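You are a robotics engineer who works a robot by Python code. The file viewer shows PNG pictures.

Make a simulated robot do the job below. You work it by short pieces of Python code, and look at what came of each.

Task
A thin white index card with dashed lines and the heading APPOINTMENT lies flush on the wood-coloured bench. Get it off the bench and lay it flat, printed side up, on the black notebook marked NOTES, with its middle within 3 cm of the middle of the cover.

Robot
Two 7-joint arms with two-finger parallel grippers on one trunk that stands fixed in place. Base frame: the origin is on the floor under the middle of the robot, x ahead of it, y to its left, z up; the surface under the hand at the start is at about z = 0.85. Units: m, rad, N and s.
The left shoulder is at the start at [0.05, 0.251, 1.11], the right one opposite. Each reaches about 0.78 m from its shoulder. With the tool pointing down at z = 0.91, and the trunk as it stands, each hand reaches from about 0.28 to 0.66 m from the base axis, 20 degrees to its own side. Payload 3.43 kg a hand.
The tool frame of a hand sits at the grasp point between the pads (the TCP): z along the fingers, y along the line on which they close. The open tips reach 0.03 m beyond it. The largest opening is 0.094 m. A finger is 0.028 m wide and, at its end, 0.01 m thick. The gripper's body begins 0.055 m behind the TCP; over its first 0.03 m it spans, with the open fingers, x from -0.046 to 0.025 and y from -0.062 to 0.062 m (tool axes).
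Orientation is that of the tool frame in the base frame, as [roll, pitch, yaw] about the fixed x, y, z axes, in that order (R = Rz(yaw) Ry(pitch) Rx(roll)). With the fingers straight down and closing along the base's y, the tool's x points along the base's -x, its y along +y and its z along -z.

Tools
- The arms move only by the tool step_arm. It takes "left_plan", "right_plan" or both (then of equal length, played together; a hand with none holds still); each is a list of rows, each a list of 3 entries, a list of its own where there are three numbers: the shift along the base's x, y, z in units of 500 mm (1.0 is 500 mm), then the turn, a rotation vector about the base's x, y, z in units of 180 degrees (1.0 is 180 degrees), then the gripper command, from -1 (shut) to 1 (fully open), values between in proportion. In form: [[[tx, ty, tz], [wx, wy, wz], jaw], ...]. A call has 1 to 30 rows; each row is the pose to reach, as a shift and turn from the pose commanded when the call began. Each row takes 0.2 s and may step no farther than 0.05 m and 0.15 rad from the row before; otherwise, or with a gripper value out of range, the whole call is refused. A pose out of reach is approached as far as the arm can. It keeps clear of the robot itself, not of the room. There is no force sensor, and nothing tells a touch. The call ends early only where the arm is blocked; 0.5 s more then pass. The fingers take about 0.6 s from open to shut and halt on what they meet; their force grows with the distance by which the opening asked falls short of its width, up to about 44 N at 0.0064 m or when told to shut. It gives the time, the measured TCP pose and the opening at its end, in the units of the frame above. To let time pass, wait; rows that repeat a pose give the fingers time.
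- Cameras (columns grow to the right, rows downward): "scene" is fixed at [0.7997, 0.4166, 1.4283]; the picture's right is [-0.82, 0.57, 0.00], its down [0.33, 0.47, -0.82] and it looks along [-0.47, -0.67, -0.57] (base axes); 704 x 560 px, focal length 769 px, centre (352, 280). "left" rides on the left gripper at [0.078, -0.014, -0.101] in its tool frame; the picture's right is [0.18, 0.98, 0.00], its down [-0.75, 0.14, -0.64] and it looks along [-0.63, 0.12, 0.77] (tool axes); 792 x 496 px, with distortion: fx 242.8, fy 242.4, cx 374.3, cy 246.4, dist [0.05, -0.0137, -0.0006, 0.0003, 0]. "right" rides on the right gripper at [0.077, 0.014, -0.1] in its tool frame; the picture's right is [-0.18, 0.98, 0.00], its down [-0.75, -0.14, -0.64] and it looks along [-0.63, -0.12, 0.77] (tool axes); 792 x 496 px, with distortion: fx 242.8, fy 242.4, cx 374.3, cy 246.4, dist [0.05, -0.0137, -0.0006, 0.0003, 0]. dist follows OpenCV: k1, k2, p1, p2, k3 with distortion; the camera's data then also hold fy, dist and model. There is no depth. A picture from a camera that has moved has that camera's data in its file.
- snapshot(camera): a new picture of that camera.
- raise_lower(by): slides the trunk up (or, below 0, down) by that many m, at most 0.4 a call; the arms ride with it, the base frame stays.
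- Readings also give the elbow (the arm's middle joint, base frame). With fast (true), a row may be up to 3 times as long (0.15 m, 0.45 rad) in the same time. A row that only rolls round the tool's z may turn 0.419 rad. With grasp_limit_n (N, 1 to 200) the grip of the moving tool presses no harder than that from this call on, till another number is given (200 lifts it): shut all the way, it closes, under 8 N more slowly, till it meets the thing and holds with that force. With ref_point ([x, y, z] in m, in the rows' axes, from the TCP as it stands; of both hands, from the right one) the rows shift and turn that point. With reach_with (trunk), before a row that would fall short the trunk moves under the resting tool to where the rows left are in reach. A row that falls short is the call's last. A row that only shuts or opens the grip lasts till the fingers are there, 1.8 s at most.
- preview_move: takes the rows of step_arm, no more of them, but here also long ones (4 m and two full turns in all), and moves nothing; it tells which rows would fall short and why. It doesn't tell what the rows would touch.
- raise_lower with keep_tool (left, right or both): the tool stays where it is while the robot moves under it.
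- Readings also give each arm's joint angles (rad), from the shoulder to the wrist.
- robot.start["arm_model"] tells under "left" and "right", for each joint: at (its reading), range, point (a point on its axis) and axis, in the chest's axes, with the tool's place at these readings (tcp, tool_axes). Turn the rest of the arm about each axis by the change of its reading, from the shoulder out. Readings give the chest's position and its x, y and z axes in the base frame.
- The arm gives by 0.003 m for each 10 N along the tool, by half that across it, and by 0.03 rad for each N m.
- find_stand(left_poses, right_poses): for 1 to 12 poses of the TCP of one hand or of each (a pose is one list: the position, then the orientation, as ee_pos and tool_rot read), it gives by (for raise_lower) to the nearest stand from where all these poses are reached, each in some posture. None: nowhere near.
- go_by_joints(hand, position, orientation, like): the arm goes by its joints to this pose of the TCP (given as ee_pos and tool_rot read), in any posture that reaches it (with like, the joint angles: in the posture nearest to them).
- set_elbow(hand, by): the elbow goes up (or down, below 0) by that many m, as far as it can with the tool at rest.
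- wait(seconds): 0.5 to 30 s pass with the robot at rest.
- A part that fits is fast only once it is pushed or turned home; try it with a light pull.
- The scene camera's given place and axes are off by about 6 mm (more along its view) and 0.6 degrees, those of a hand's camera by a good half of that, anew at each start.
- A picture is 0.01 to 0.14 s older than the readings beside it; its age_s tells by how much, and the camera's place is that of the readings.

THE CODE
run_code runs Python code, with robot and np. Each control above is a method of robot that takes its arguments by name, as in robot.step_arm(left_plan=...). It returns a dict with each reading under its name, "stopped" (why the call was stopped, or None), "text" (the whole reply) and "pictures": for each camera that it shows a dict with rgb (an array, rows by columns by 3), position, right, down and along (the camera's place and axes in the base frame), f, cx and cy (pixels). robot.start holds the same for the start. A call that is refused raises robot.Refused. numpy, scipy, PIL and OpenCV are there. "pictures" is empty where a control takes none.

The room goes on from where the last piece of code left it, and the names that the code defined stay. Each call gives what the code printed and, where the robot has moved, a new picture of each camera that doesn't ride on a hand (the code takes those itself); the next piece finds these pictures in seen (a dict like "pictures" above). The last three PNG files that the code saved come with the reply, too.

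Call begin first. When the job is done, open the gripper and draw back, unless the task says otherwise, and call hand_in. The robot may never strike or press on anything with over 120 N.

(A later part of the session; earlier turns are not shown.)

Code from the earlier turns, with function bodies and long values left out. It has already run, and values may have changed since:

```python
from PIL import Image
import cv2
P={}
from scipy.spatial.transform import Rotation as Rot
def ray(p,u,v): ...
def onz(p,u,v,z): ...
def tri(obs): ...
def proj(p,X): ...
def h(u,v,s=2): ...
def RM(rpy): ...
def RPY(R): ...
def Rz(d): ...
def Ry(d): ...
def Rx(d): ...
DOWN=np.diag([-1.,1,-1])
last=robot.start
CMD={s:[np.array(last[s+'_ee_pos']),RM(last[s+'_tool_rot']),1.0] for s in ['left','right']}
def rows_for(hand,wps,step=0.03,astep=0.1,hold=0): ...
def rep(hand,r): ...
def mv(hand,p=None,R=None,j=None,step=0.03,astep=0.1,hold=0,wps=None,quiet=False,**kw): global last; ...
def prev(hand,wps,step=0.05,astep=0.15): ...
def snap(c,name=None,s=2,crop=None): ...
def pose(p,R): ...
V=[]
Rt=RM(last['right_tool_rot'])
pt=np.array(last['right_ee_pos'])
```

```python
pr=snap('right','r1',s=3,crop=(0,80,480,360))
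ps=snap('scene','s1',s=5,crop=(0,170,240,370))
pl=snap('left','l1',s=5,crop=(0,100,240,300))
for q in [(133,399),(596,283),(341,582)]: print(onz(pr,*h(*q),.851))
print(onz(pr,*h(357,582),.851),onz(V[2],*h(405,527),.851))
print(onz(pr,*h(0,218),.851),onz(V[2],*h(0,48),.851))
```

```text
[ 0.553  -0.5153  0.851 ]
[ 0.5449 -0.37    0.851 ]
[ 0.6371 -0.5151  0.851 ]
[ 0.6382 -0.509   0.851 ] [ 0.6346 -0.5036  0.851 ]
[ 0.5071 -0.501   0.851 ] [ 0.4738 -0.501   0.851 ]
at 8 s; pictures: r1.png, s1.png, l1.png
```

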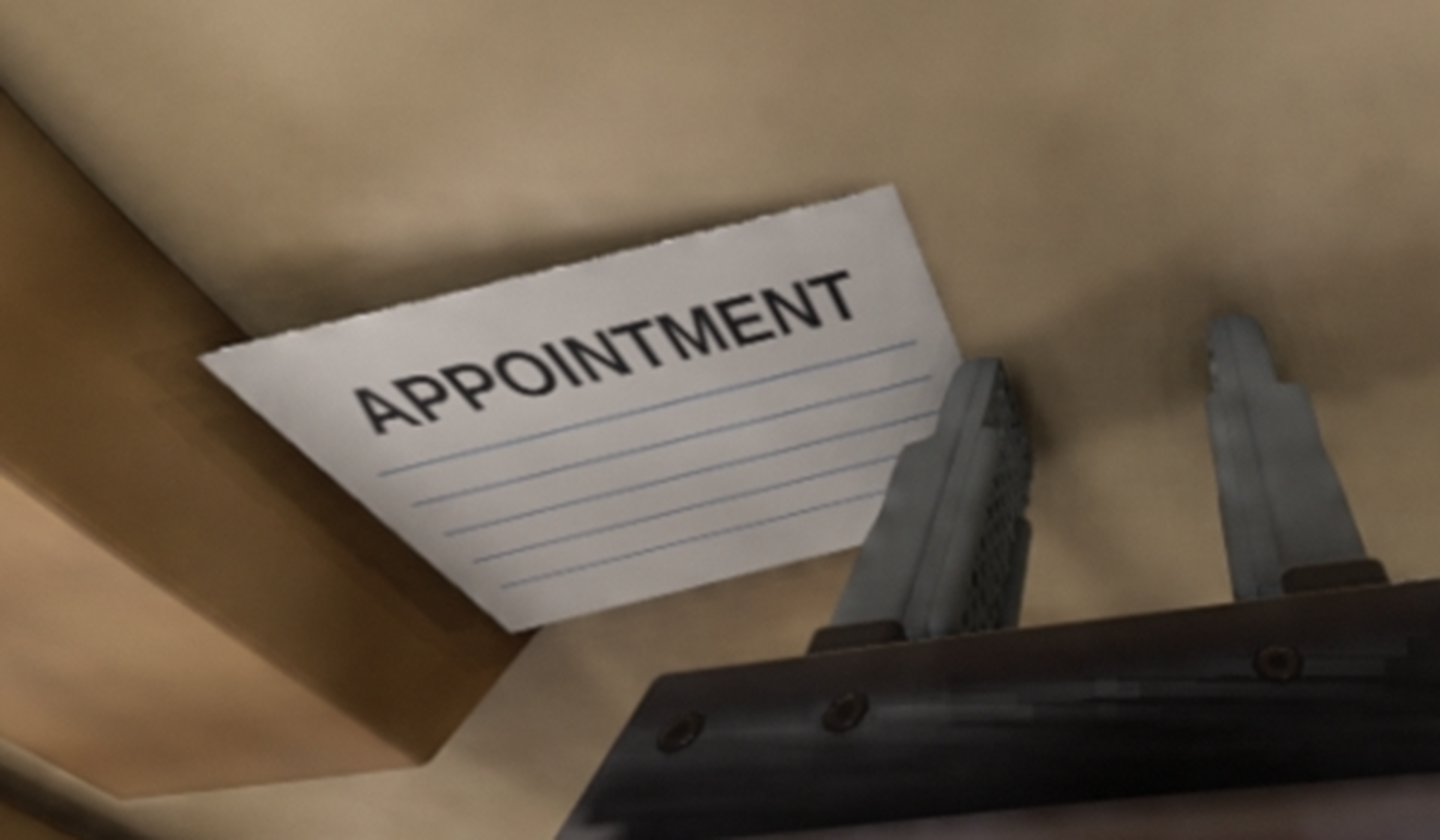

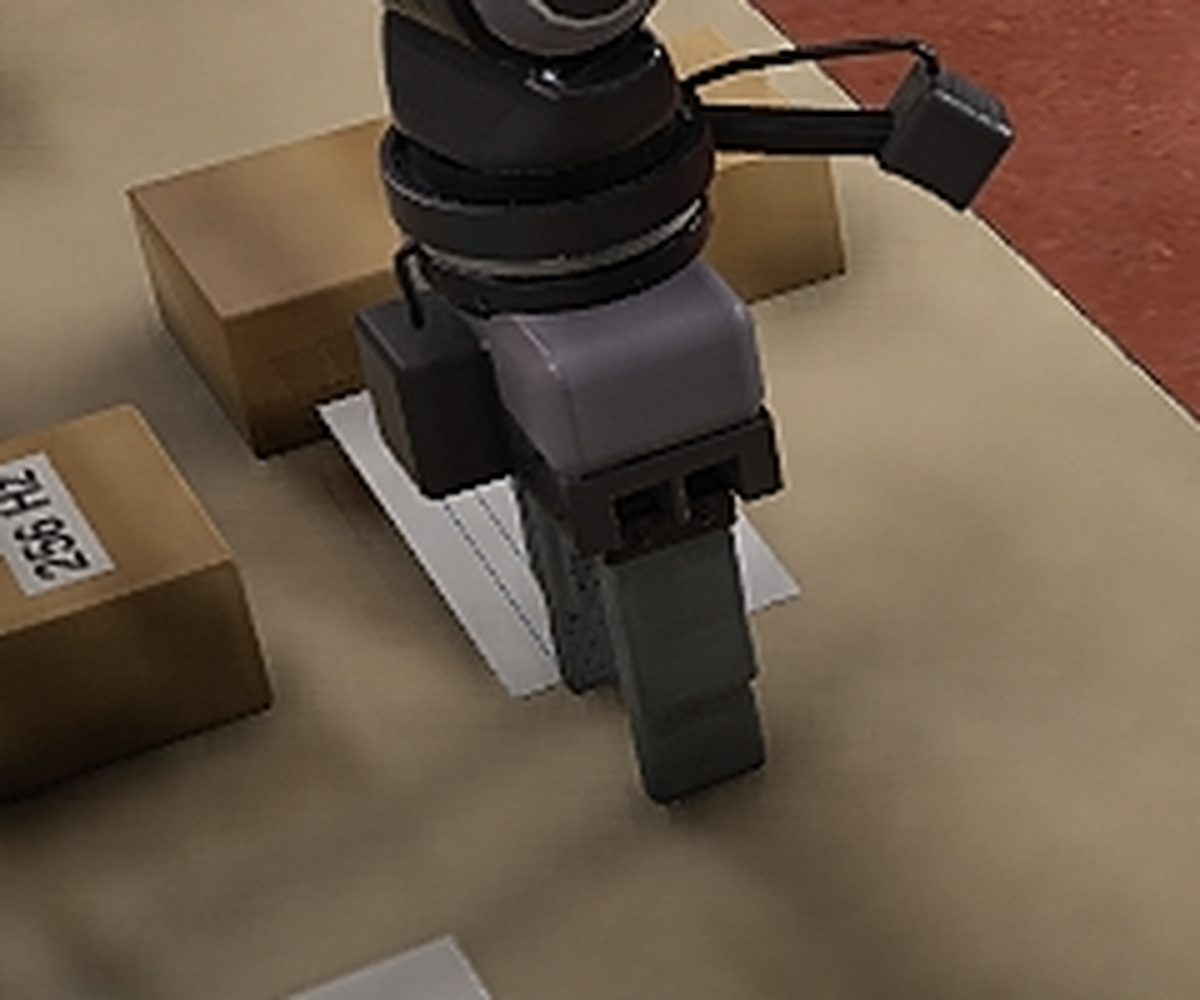

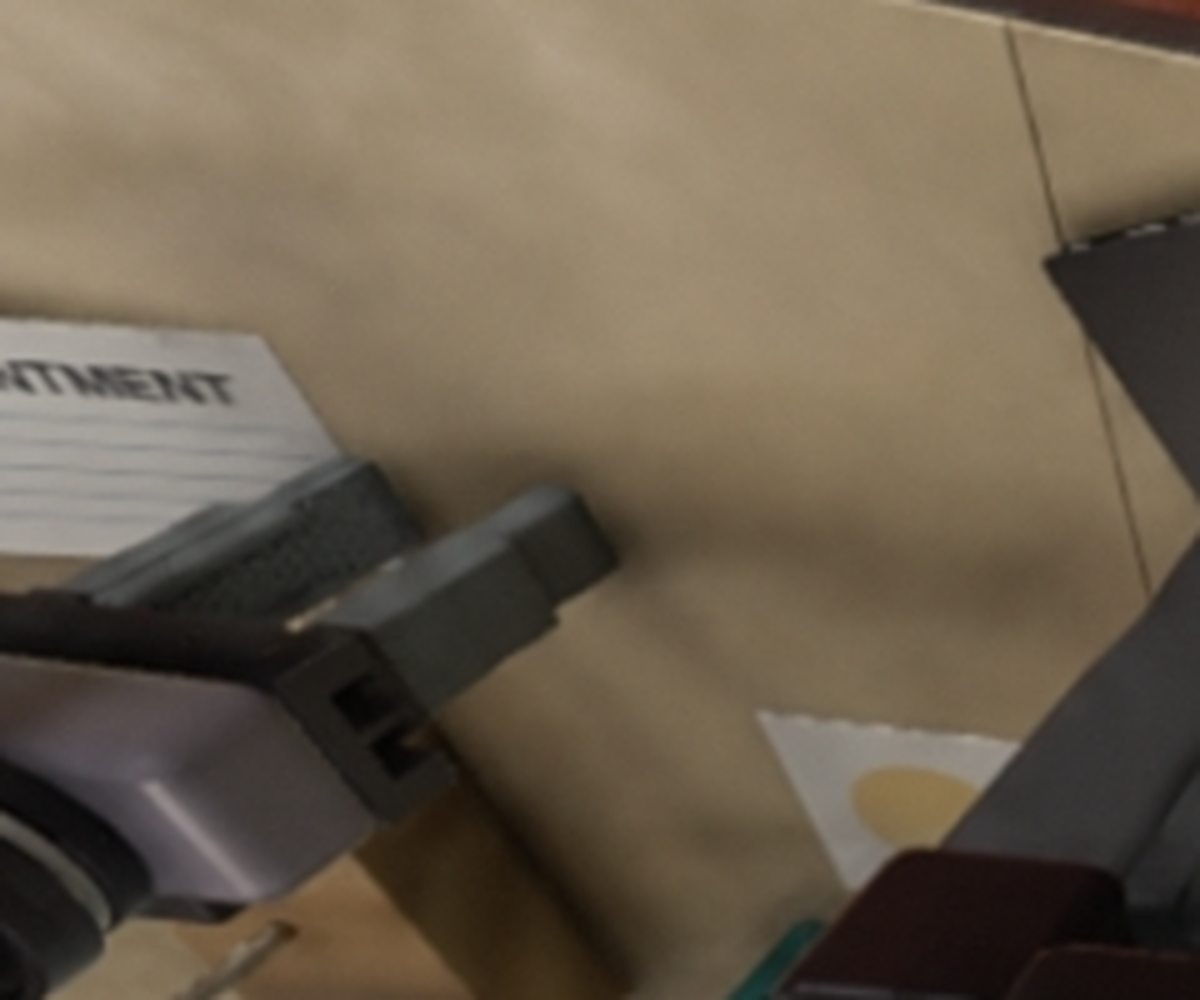

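```python
for z in [0.880,0.882,0.885]:
    mv('right',[0.591,-0.34,z],DOWN,hold=1)
pa=snap('right','r1')
mv('right',[0.591,-0.34,0.91],DOWN,step=0.01,hold=1)
pb=snap('right','r2')
```

```text
right pos [ 0.5897 -0.3382  0.8814] err mm [-1.3  1.8  1.4] rot err [-0.0036  0.002  -0.0006] open 0.0421 stop None
right pos [ 0.5901 -0.3386  0.8827] err mm [-0.9  1.4  0.7] rot err [-0.0026  0.001  -0.0006] open 0.0419 stop None
right pos [ 0.5903 -0.3387  0.8855] err mm [-0.7  1.3  0.5] rot err [-0.0026  0.001  -0.0006] open 0.0419 stop None
right pos [ 0.5914 -0.3391  0.9093] err mm [ 0.4  0.9 -0.7] rot err [-0.0026  0.001  -0.0006] open 0.0419 stop None
at 11 s; pictures: scene, r1.png, r2.png
```

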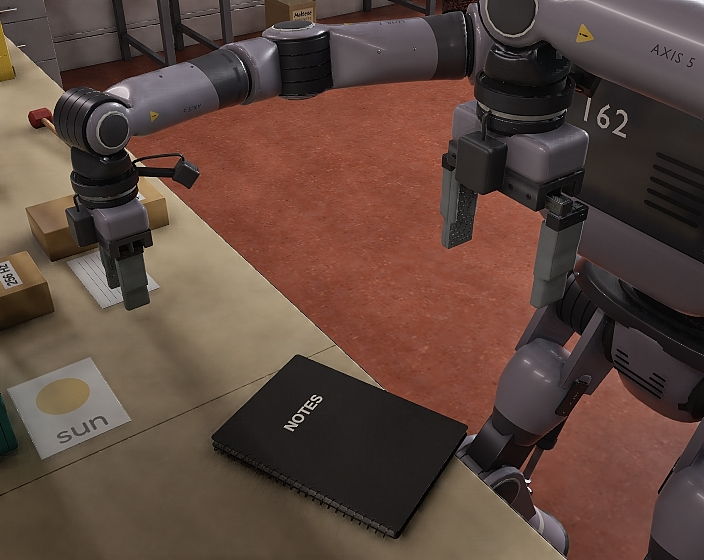

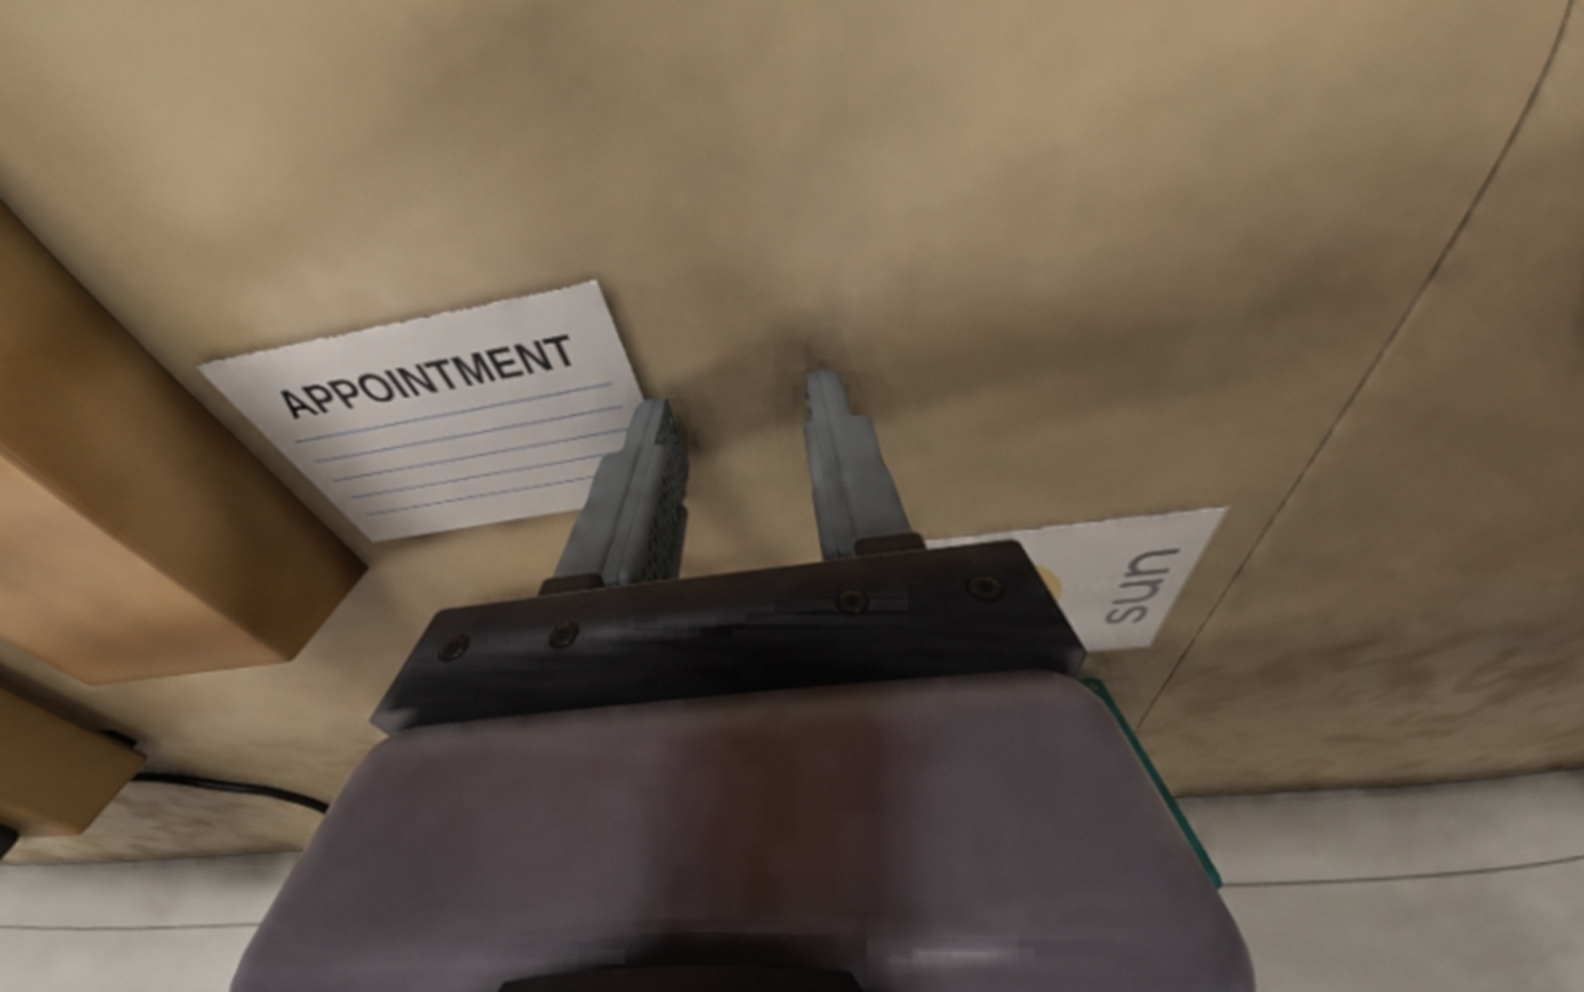

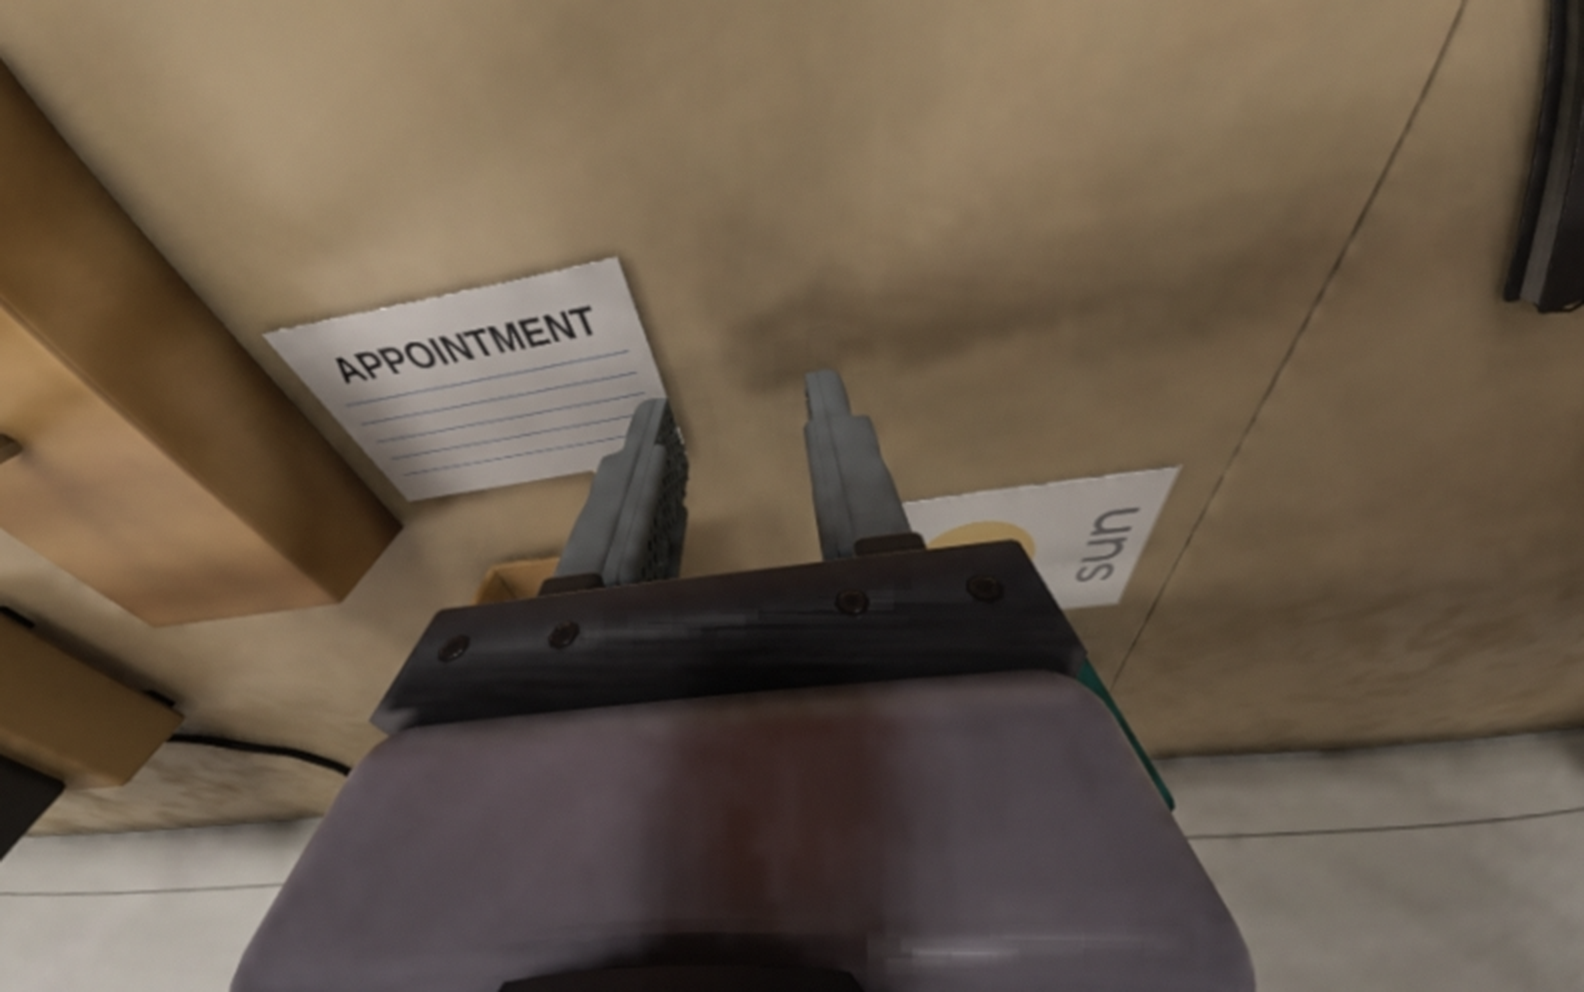

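```python
ZB=0.851
def topdown(p,x0,x1,y0,y1,z=ZB,res=0.0005,name=None,grid=0.02):
    # picture: up = +x, left = +y
    xs=np.arange(x1,x0,-res); ys=np.arange(y1,y0,-res)
    X,Y=np.meshgrid(xs,ys,indexing='ij')
    pts=np.stack([X.ravel(),Y.ravel(),np.full(X.size,z)],1)-np.array(p['position'])
    c=np.stack([pts@p['right'],pts@p['down'],pts@p['along']],1)
    x=c[:,0]/c[:,2];y=c[:,1]/c[:,2];r2=x*x+y*y
    k=np.array(p.get('dist',np.zeros(5)));f=1+k[0]*r2+k[1]*r2*r2
    xd=x*f+2*k[2]*x*y+k[3]*(r2+2*x*x);yd=y*f+k[2]*(r2+2*y*y)+2*k[3]*x*y
    u=xd*p['f']+p['cx'];v=yd*p.get('fy',p['f'])+p['cy']
    bad=(c[:,2]<=0)|(r2>4.5);u[bad]=-10;v[bad]=-10
    im=cv2.remap(p['rgb'],u.reshape(X.shape).astype('f4'),v.reshape(X.shape).astype('f4'),cv2.INTER_CUBIC)
    if name:
        g=im.copy()
        for xx in np.arange(np.ceil(x0/grid)*grid,x1,grid):
            r=int(round((x1-xx)/res)); g[r:r+1,::4]=(0,255,255); cv2.putText(g,'%.2f'%xx,(2,r-2),0,0.4,(0,255,0),1)
        for yy in np.arange(np.ceil(y0/grid)*grid,y1,grid):
            cc=int(round((y1-yy)/res)); g[::4,cc:cc+1]=(0,255,255); cv2.putText(g,'%.2f'%yy,(cc-15,12),0,0.35,(0,255,0),1)
        Image.fromarray(g).save(name+'.png')
    return im
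def card(p,c,z=ZB,w=0.11,res=0.0005):
    im=topdown(p,c[0]-w,c[0]+w,c[1]-w,c[1]+w,z,res).astype(float)
    m=((im[...,2]>0.84*im[...,0])&(im[...,0]>112)&(im[...,0]>im[...,1]+1)).astype('u1')
    m=cv2.morphologyEx(m,cv2.MORPH_OPEN,np.ones((3,3)))
    m=cv2.morphologyEx(m,cv2.MORPH_CLOSE,np.ones((7,7)))
    n,lab,st,ce=cv2.connectedComponentsWithStats(m)
    i=1+np.argmax(st[1:,4]); rr,cc=np.nonzero(lab==i)
    pts=np.stack([c[0]+w-rr*res,c[1]+w-cc*res],1).astype('f4')
    (cx,cy),(a,b),ang=cv2.minAreaRect(pts*1000)
    if a<b: a,b,ang=b,a,ang+90
    ang=(ang+45)%180-45
    print('  card centre %.1f %.1f size %.1f x %.1f long axis %.1f deg'%(cx,cy,a,b,ang))
    return np.array([cx/1e3,cy/1e3]),ang
card(V[2],(0.59,-0.34)); card(pb,(0.58,-0.43)); card(pa,(0.58,-0.43))
topdown(pb,0.46,0.70,-0.56,-0.26,name='t1',res=0.0004)
mv('right',[0.585,-0.42,0.91],DOWN,-1,step=0.02,hold=3,grasp_limit_n=10)
mv('right',[0.585,-0.42,0.89],DOWN,step=0.01,hold=1)
p=snap('right','r1'); card(p,(0.58,-0.43)); print(last['text'])
```

```text
card centre 591.6 -340.1 size 122.6 x 73.8 long axis 89.8 deg
  card centre 585.3 -430.8 size 122.3 x 74.2 long axis 90.9 deg
  card centre 583.9 -430.1 size 121.9 x 74.2 long axis 91.3 deg
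right pos [ 0.5868 -0.3995  0.9096] err mm [ 1.8 20.5 -0.4] rot err [-0.0006 -0.002  -0.0006] open 0.0208 stop None
right pos [ 0.5856 -0.3993  0.8901] err mm [ 0.6 20.7  0.1] rot err [-0.0006 -0.002  -0.0016] open 0.0001 stop None
  card centre 583.7 -432.3 size 121.2 x 73.5 long axis 91.1 deg
clock: 14.0
left_ee_pos: [0.4001, 0.0609, 1.0926]
left_tool_rot: [-3.141, 0.0, -3.141]
left_opening: 0.0938
left_joint angles: [2.021, 0.333, -1.55, 1.609, 2.007, -1.717, 1.312]
left_elbow: [0.3113, 0.3263, 1.2334]
right_ee_pos: [0.5856, -0.3993, 0.8901]
right_tool_rot: [-3.141, 0.002, 3.14]
right_opening: 0.0001
right_joint angles: [1.51, 0.654, -1.545, 0.787, -1.599, 1.529, -3.007]
right_elbow: [0.2965, -0.4193, 1.0933]
right joints allow a turn about the tool's z of: [5.934, 0.0]
trunk travel left (down, up): [-0.325, 0.107]
chest position: [-0.0, 0.0007, 1.1081]
chest axes: [[1.0, 0.0, 0.0], [0.0, 1.0, 0.0], [0.0, 0.0, 1.0]]
at 14 s; pictures: scene, t1.png, r1.png
```

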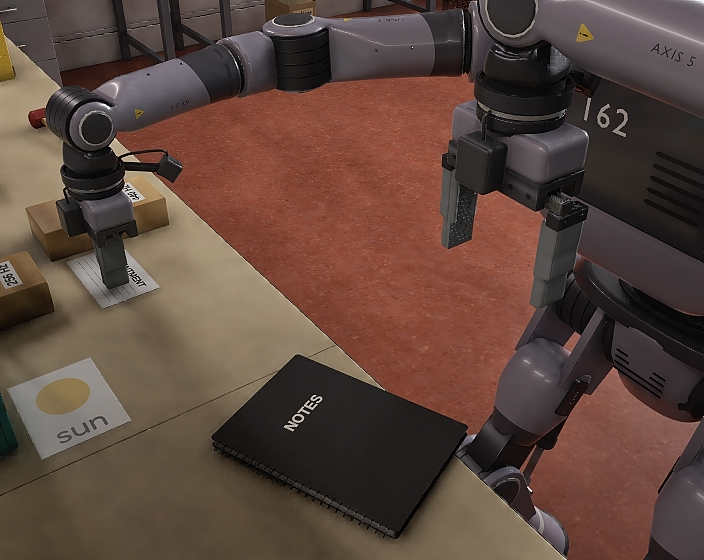

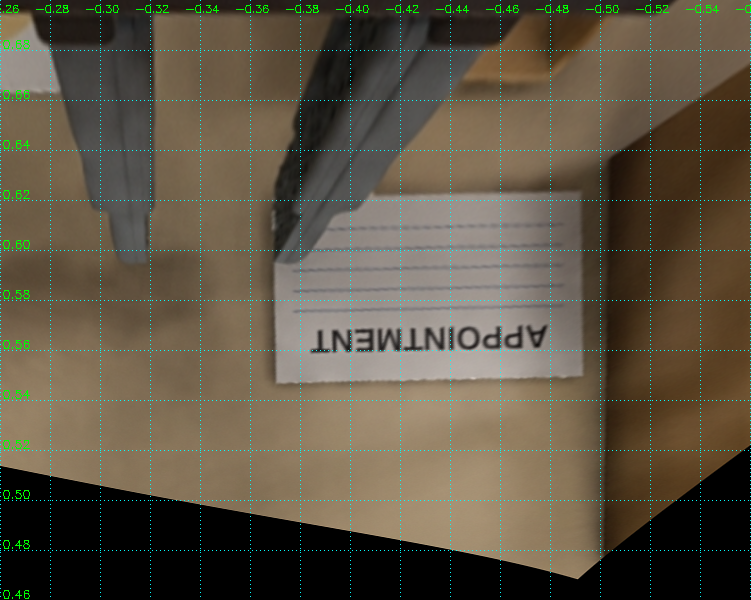

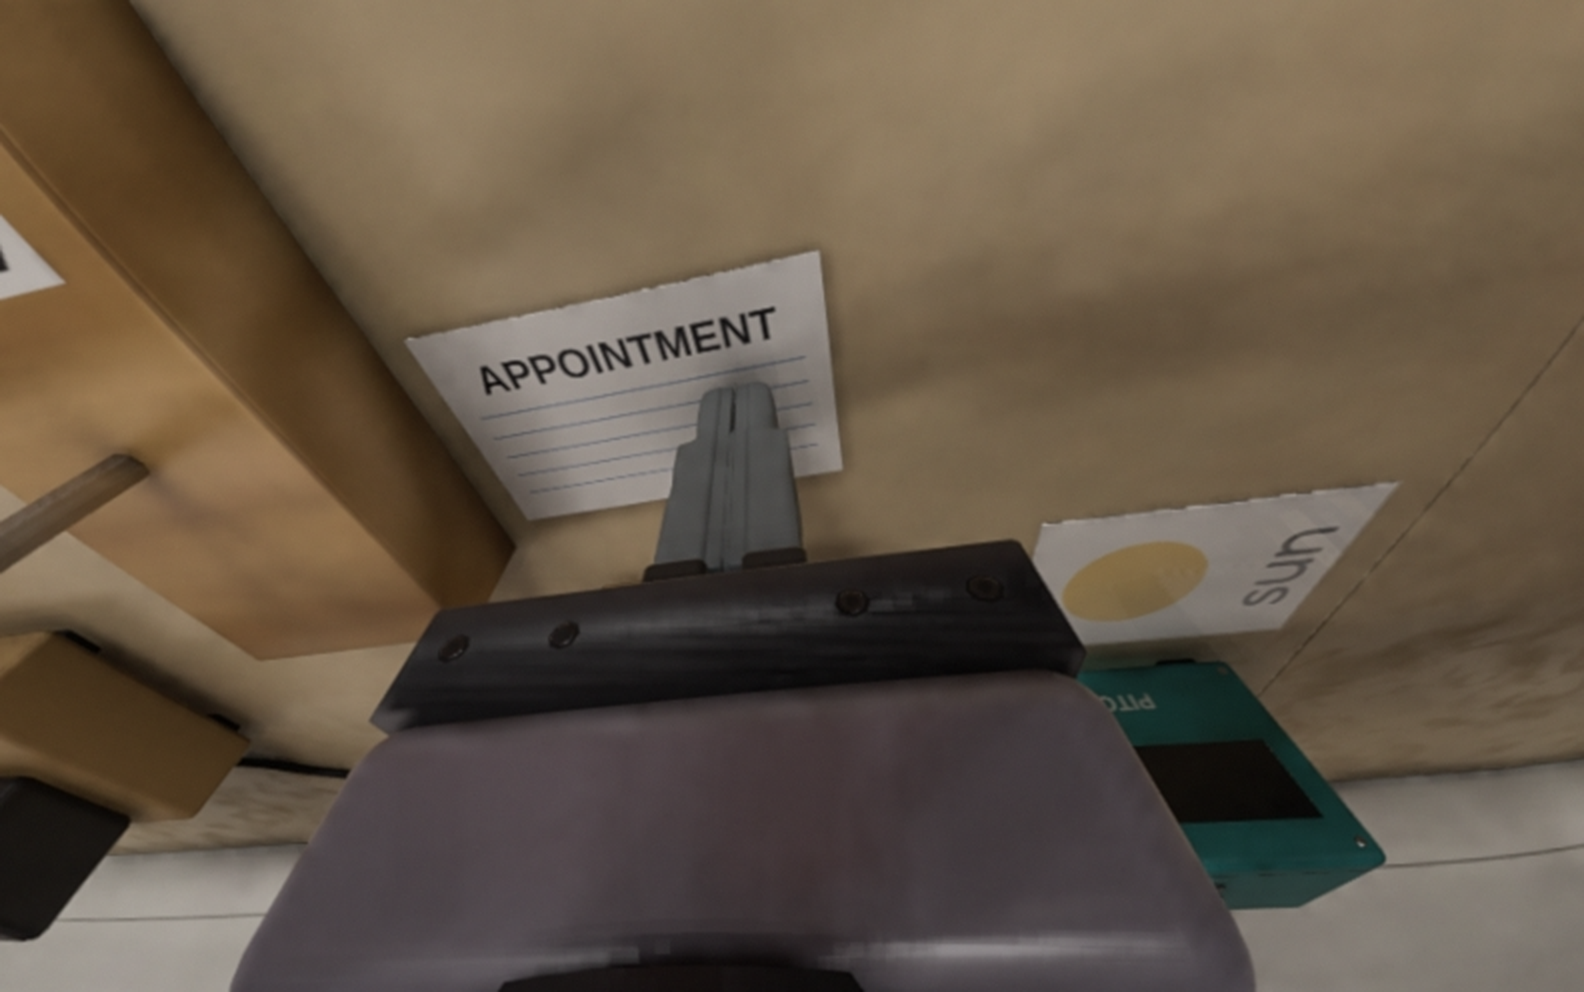

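```python
def sync(hand,r=None):
    r=r or last
    CMD[hand][0]=np.array(r[hand+'_ee_pos']);CMD[hand][1]=RM(r[hand+'_tool_rot'])
def mv(hand,p=None,R=None,j=None,step=0.03,astep=0.1,hold=0,wps=None,quiet=False,**kw):
    global last
    rows,end=rows_for(hand,wps or [(p,R,j)],step,astep,hold)
    r=robot.step_arm(**{hand+'_plan':rows},**kw); last=r
    CMD[hand]=end
    if not quiet: rep(hand,r)
    e=np.linalg.norm(np.array(r[hand+'_ee_pos'])-end[0]); ea=Rot.from_matrix(RM(r[hand+'_tool_rot'])@end[1].T).magnitude()
    if r['stopped'] or e>0.007 or ea>0.04:
        print(r['text']); sync(hand,r); raise RuntimeError('move fell short')
    return r
CMD['right'][0]=np.array([0.586,-0.400,0.890])
R15=Rz(-15)@DOWN
mv('right',[0.585,-0.42,0.888],R15,step=0.01,hold=1)
p=snap('right','r1'); c0,a0=card(p,(0.58,-0.43))
y=-0.42
for z in [0.885,0.884,0.8835,0.883,0.8825,0.882]:
    mv('right',[0.585,y,z],R15,hold=1,quiet=True)
    y+=0.003
    print(z,end=' ');mv('right',[0.585,y,z],R15,step=0.0015,hold=1)
    p=snap('right','r2'); c,a=card(p,(0.58,-0.43))
    if np.linalg.norm(c-c0)>0.002: break
```

```text
right pos [ 0.5841 -0.4183  0.8883] err mm [-0.9  1.7  0.3] rot err [-0.0015  0.0004 -0.0018] open 0.0001 stop None
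  card centre 582.7 -433.8 size 120.6 x 73.0 long axis 91.2 deg
0.885 right pos [ 0.5843 -0.4155  0.8856] err mm [-0.7  1.5  0.6] rot err [-0.0015  0.0004 -0.0008] open 0.0001 stop None
  card centre 582.0 -434.5 size 120.4 x 72.7 long axis 91.1 deg
0.884 right pos [ 0.5845 -0.4139  0.8843] err mm [-0.5  0.1  0.3] rot err [-0.0025  0.0007 -0.0008] open 0.0001 stop None
  card centre 581.8 -433.5 size 121.2 x 72.9 long axis 91.2 deg
0.8835 right pos [ 0.5845 -0.4098  0.884 ] err mm [-0.5  1.2  0.5] rot err [-0.0025  0.0007  0.0012] open 0.0001 stop None
  card centre 583.3 -433.7 size 122.1 x 73.7 long axis 91.5 deg
0.883 right pos [ 0.5853 -0.4071  0.8827] err mm [ 0.3  0.9 -0.3] rot err [-0.0025  0.0007  0.0012] open 0.0001 stop None
  card centre 582.7 -432.9 size 121.0 x 73.2 long axis 91.4 deg
0.8825 right pos [ 0.5845 -0.4036  0.8828] err mm [-0.5  1.4  0.3] rot err [-0.0025  0.0007 -0.0008] open 0.0001 stop None
  card centre 582.7 -432.8 size 121.0 x 73.5 long axis 91.1 deg
0.882 right pos [ 0.585  -0.3989  0.8816] err mm [ 0.   3.1 -0.4] rot err [-0.0025  0.0007  0.0012] open 0.0001 stop None
  card centre 582.7 -433.2 size 121.6 x 73.5 long axis 91.4 deg
at 23 s; pictures: scene, r1.png, r2.png
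```

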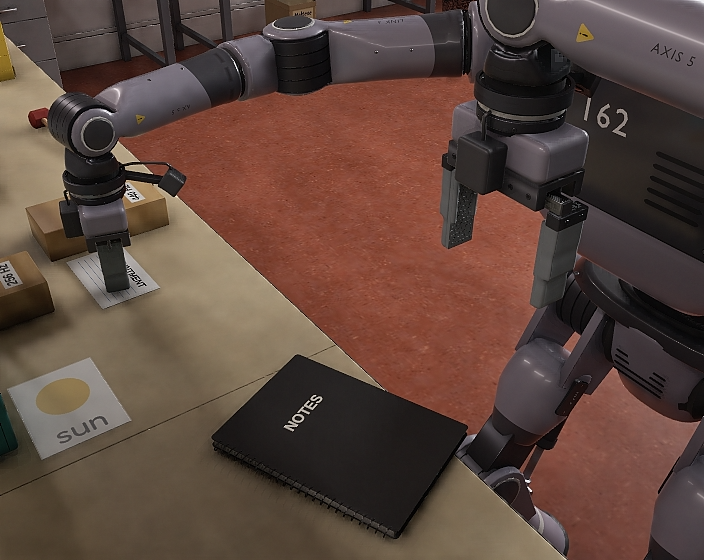

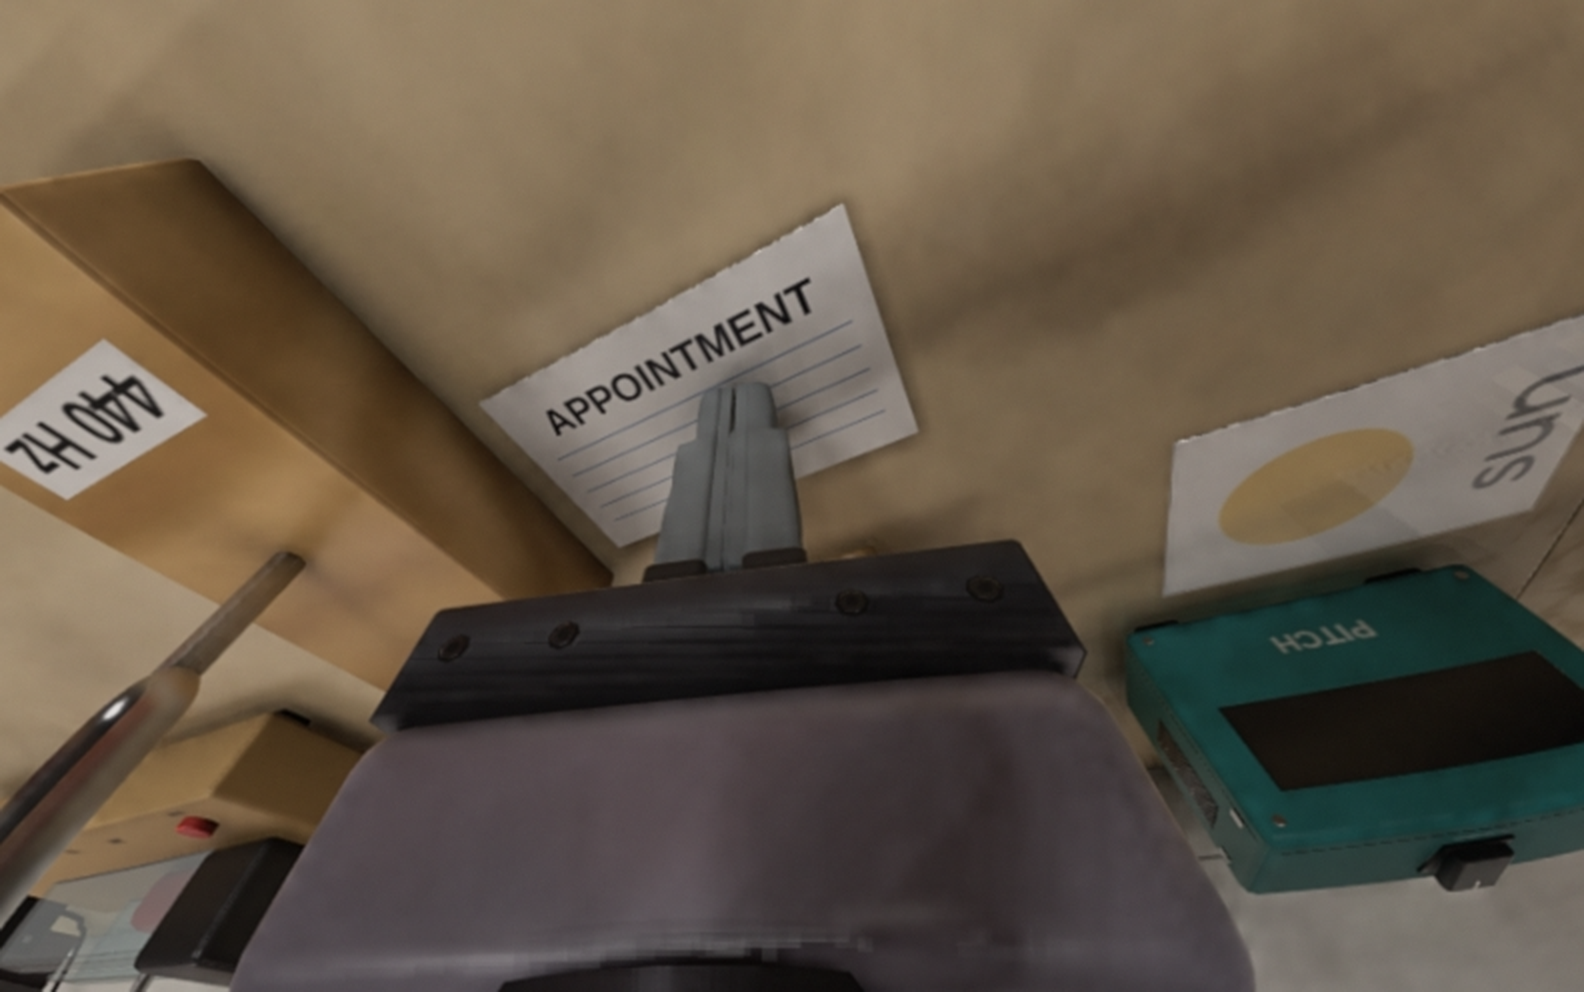

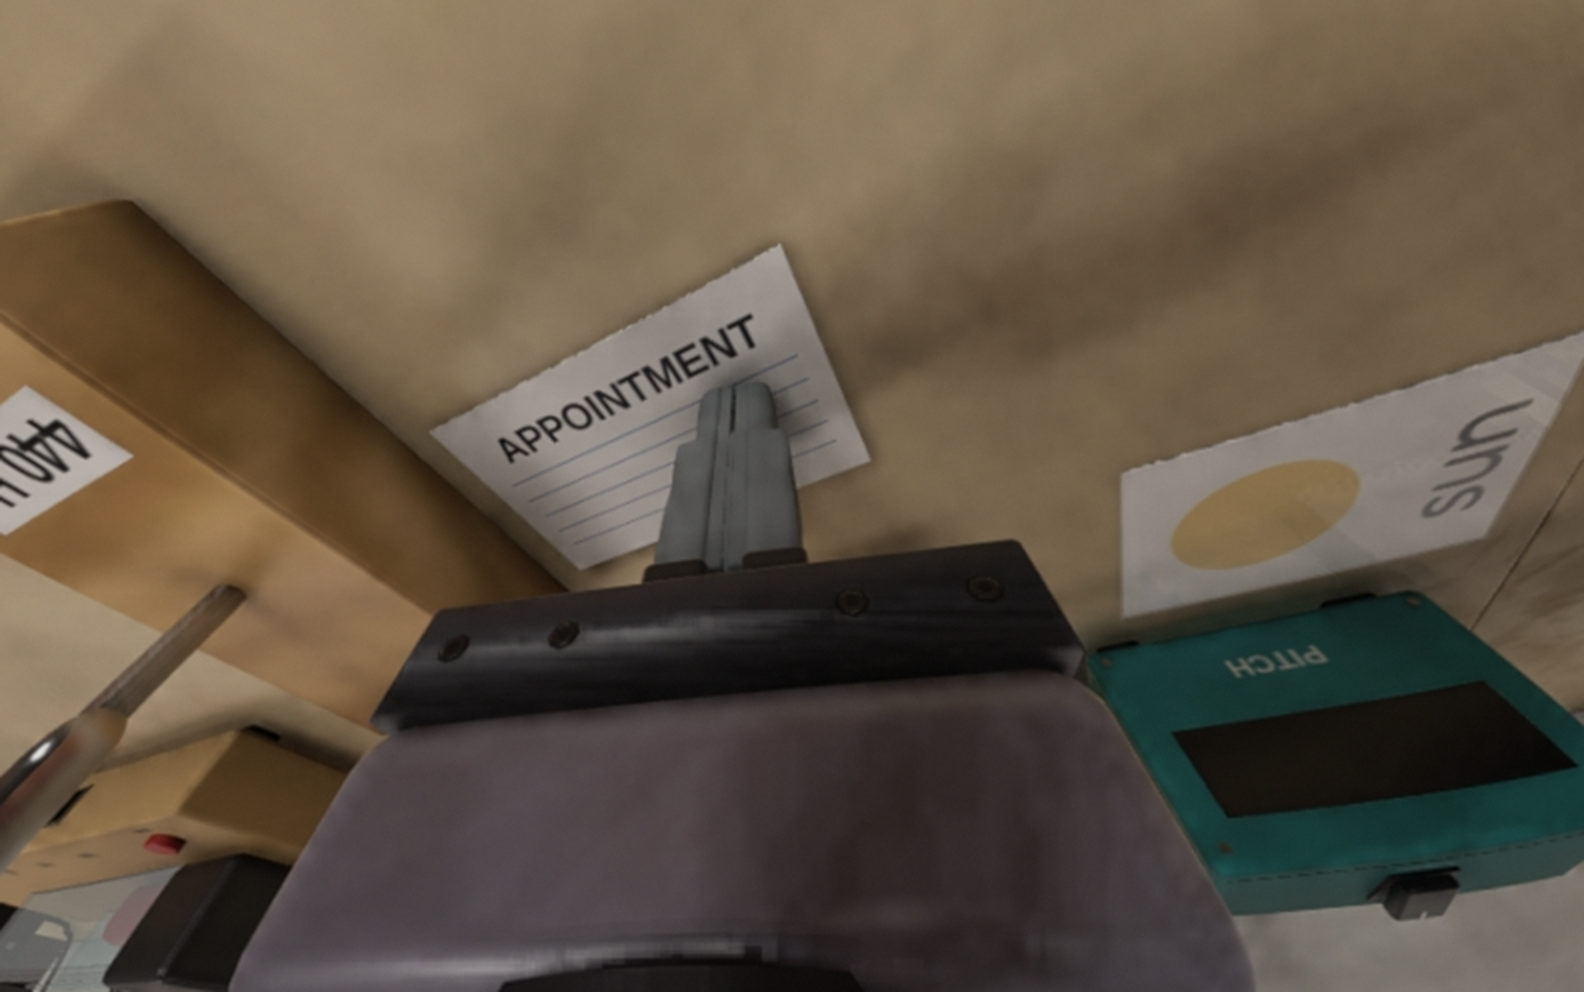

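```python
mv('right',wps=[([0.584,y,0.885],R15,None),([0.584,-0.425,0.885],R15,None)],step=0.008,hold=1)
y=-0.425
for z in [0.882,0.8815,0.881,0.8805,0.880]:
    print(z,end=' ');mv('right',[0.584,y,z],R15,hold=1)
    p=snap('right','r1'); c,a=card(p,(0.58,-0.43))
    if np.linalg.norm(c-c0)>0.0025: break
    y+=0.004
    print(z,end=' ');mv('right',[0.584,y,z],R15,step=0.0015,hold=1)
    p=snap('right','r2'); c,a=card(p,(0.58,-0.43))
    if np.linalg.norm(c-c0)>0.0025: break
```

```text
right pos [ 0.5838 -0.4242  0.8857] err mm [-0.2  0.8  0.7] rot err [-0.0006  0.0002 -0.0008] open 0.0001 stop None
0.882 right pos [ 0.5855 -0.424   0.8823] err mm [1.5 1.  0.3] rot err [-0.0025  0.0007  0.0012] open 0.0001 stop None
  card centre 583.2 -433.0 size 120.8 x 73.2 long axis 91.2 deg
0.882 right pos [ 0.5823 -0.419   0.8832] err mm [-1.7  2.   1.2] rot err [-0.0025  0.0007  0.0012] open 0.0001 stop None
  card centre 582.9 -433.9 size 122.0 x 73.3 long axis 91.2 deg
0.8815 right pos [ 0.5823 -0.419   0.8833] err mm [-1.7  2.   1.8] rot err [-0.0025  0.0007  0.0012] open 0.0001 stop None
  card centre 583.0 -434.0 size 121.9 x 73.5 long axis 91.2 deg
0.8815 right pos [ 0.5826 -0.4156  0.8814] err mm [-1.4  1.4 -0.1] rot err [-0.0025  0.0007 -0.0008] open 0.0001 stop None
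  card centre 582.7 -430.3 size 122.2 x 73.9 long axis 91.2 deg
at 27 s; pictures: scene, r1.png, r2.png
```

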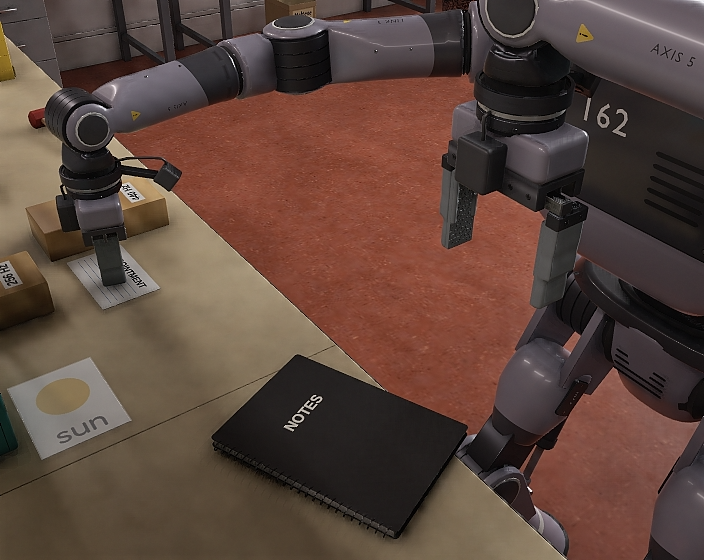

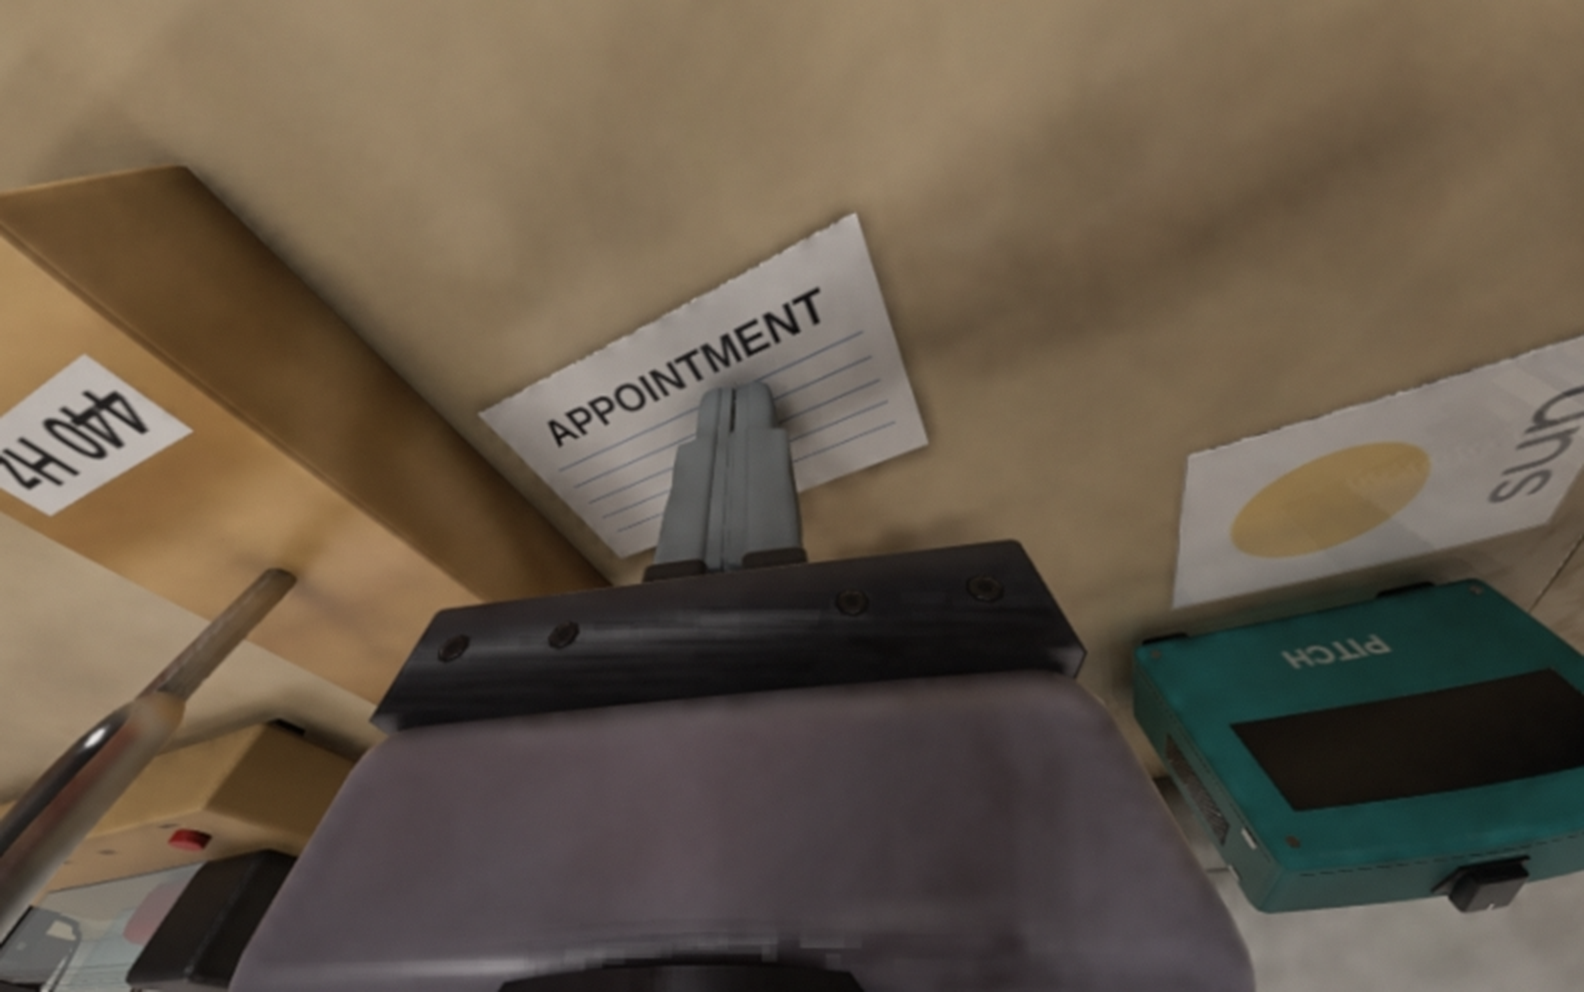

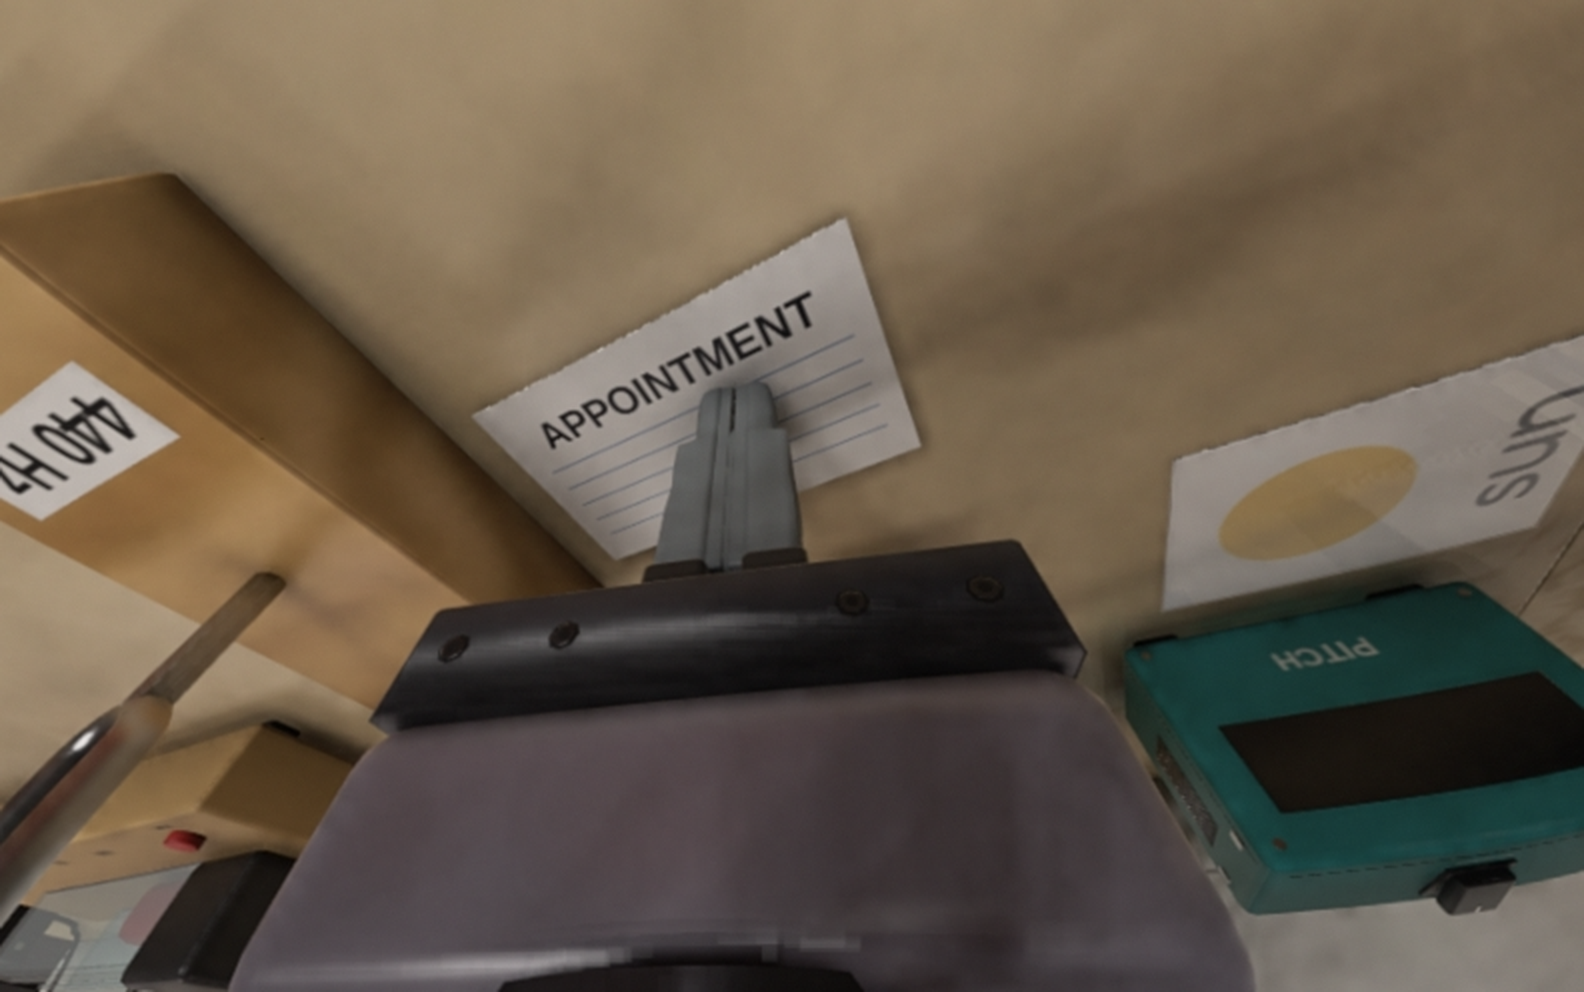

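```python
def drag(x,y,z,R,step=0.004,astep=0.04,nm='r1'):
    global c
    mv('right',[x,y,z],R,step=step,astep=astep,hold=1)
    p=snap('right',nm); c,a=card(p,c)
    off=c-np.array(last['right_ee_pos'][:2]); print('  offset mm',off*1e3)
    return off,a
o0=c-np.array(last['right_ee_pos'][:2]); print(o0)
for (x,y) in [(0.582,-0.407),(0.578,-0.395),(0.572,-0.38)]:
    o,a=drag(x,y,0.881,R15)
    if np.linalg.norm(o-o0)>0.008: break
```

```text
[ 0.0001 -0.0147]
right pos [ 0.5826 -0.4056  0.8823] err mm [0.6 1.4 1.3] rot err [-0.003  -0.0013  0.0012] open 0.0001 stop None
  card centre 581.5 -424.4 size 121.5 x 73.2 long axis 90.8 deg
  offset mm [ -1.0972 -18.833 ]
right pos [ 0.5776 -0.3954  0.8812] err mm [-0.4 -0.4  0.2] rot err [-0.003  -0.0013  0.0012] open 0.0001 stop None
  card centre 578.8 -417.4 size 121.0 x 73.5 long axis 90.0 deg
  offset mm [  1.1527 -22.033 ]
right pos [ 0.5705 -0.3784  0.8815] err mm [-1.5  1.6  0.5] rot err [-0.003  -0.0013  0.0012] open 0.0001 stop None
  card centre 572.1 -402.7 size 121.3 x 73.3 long axis 89.2 deg
  offset mm [  1.5917 -24.2508]
at 30 s; pictures: scene, r1.png
```

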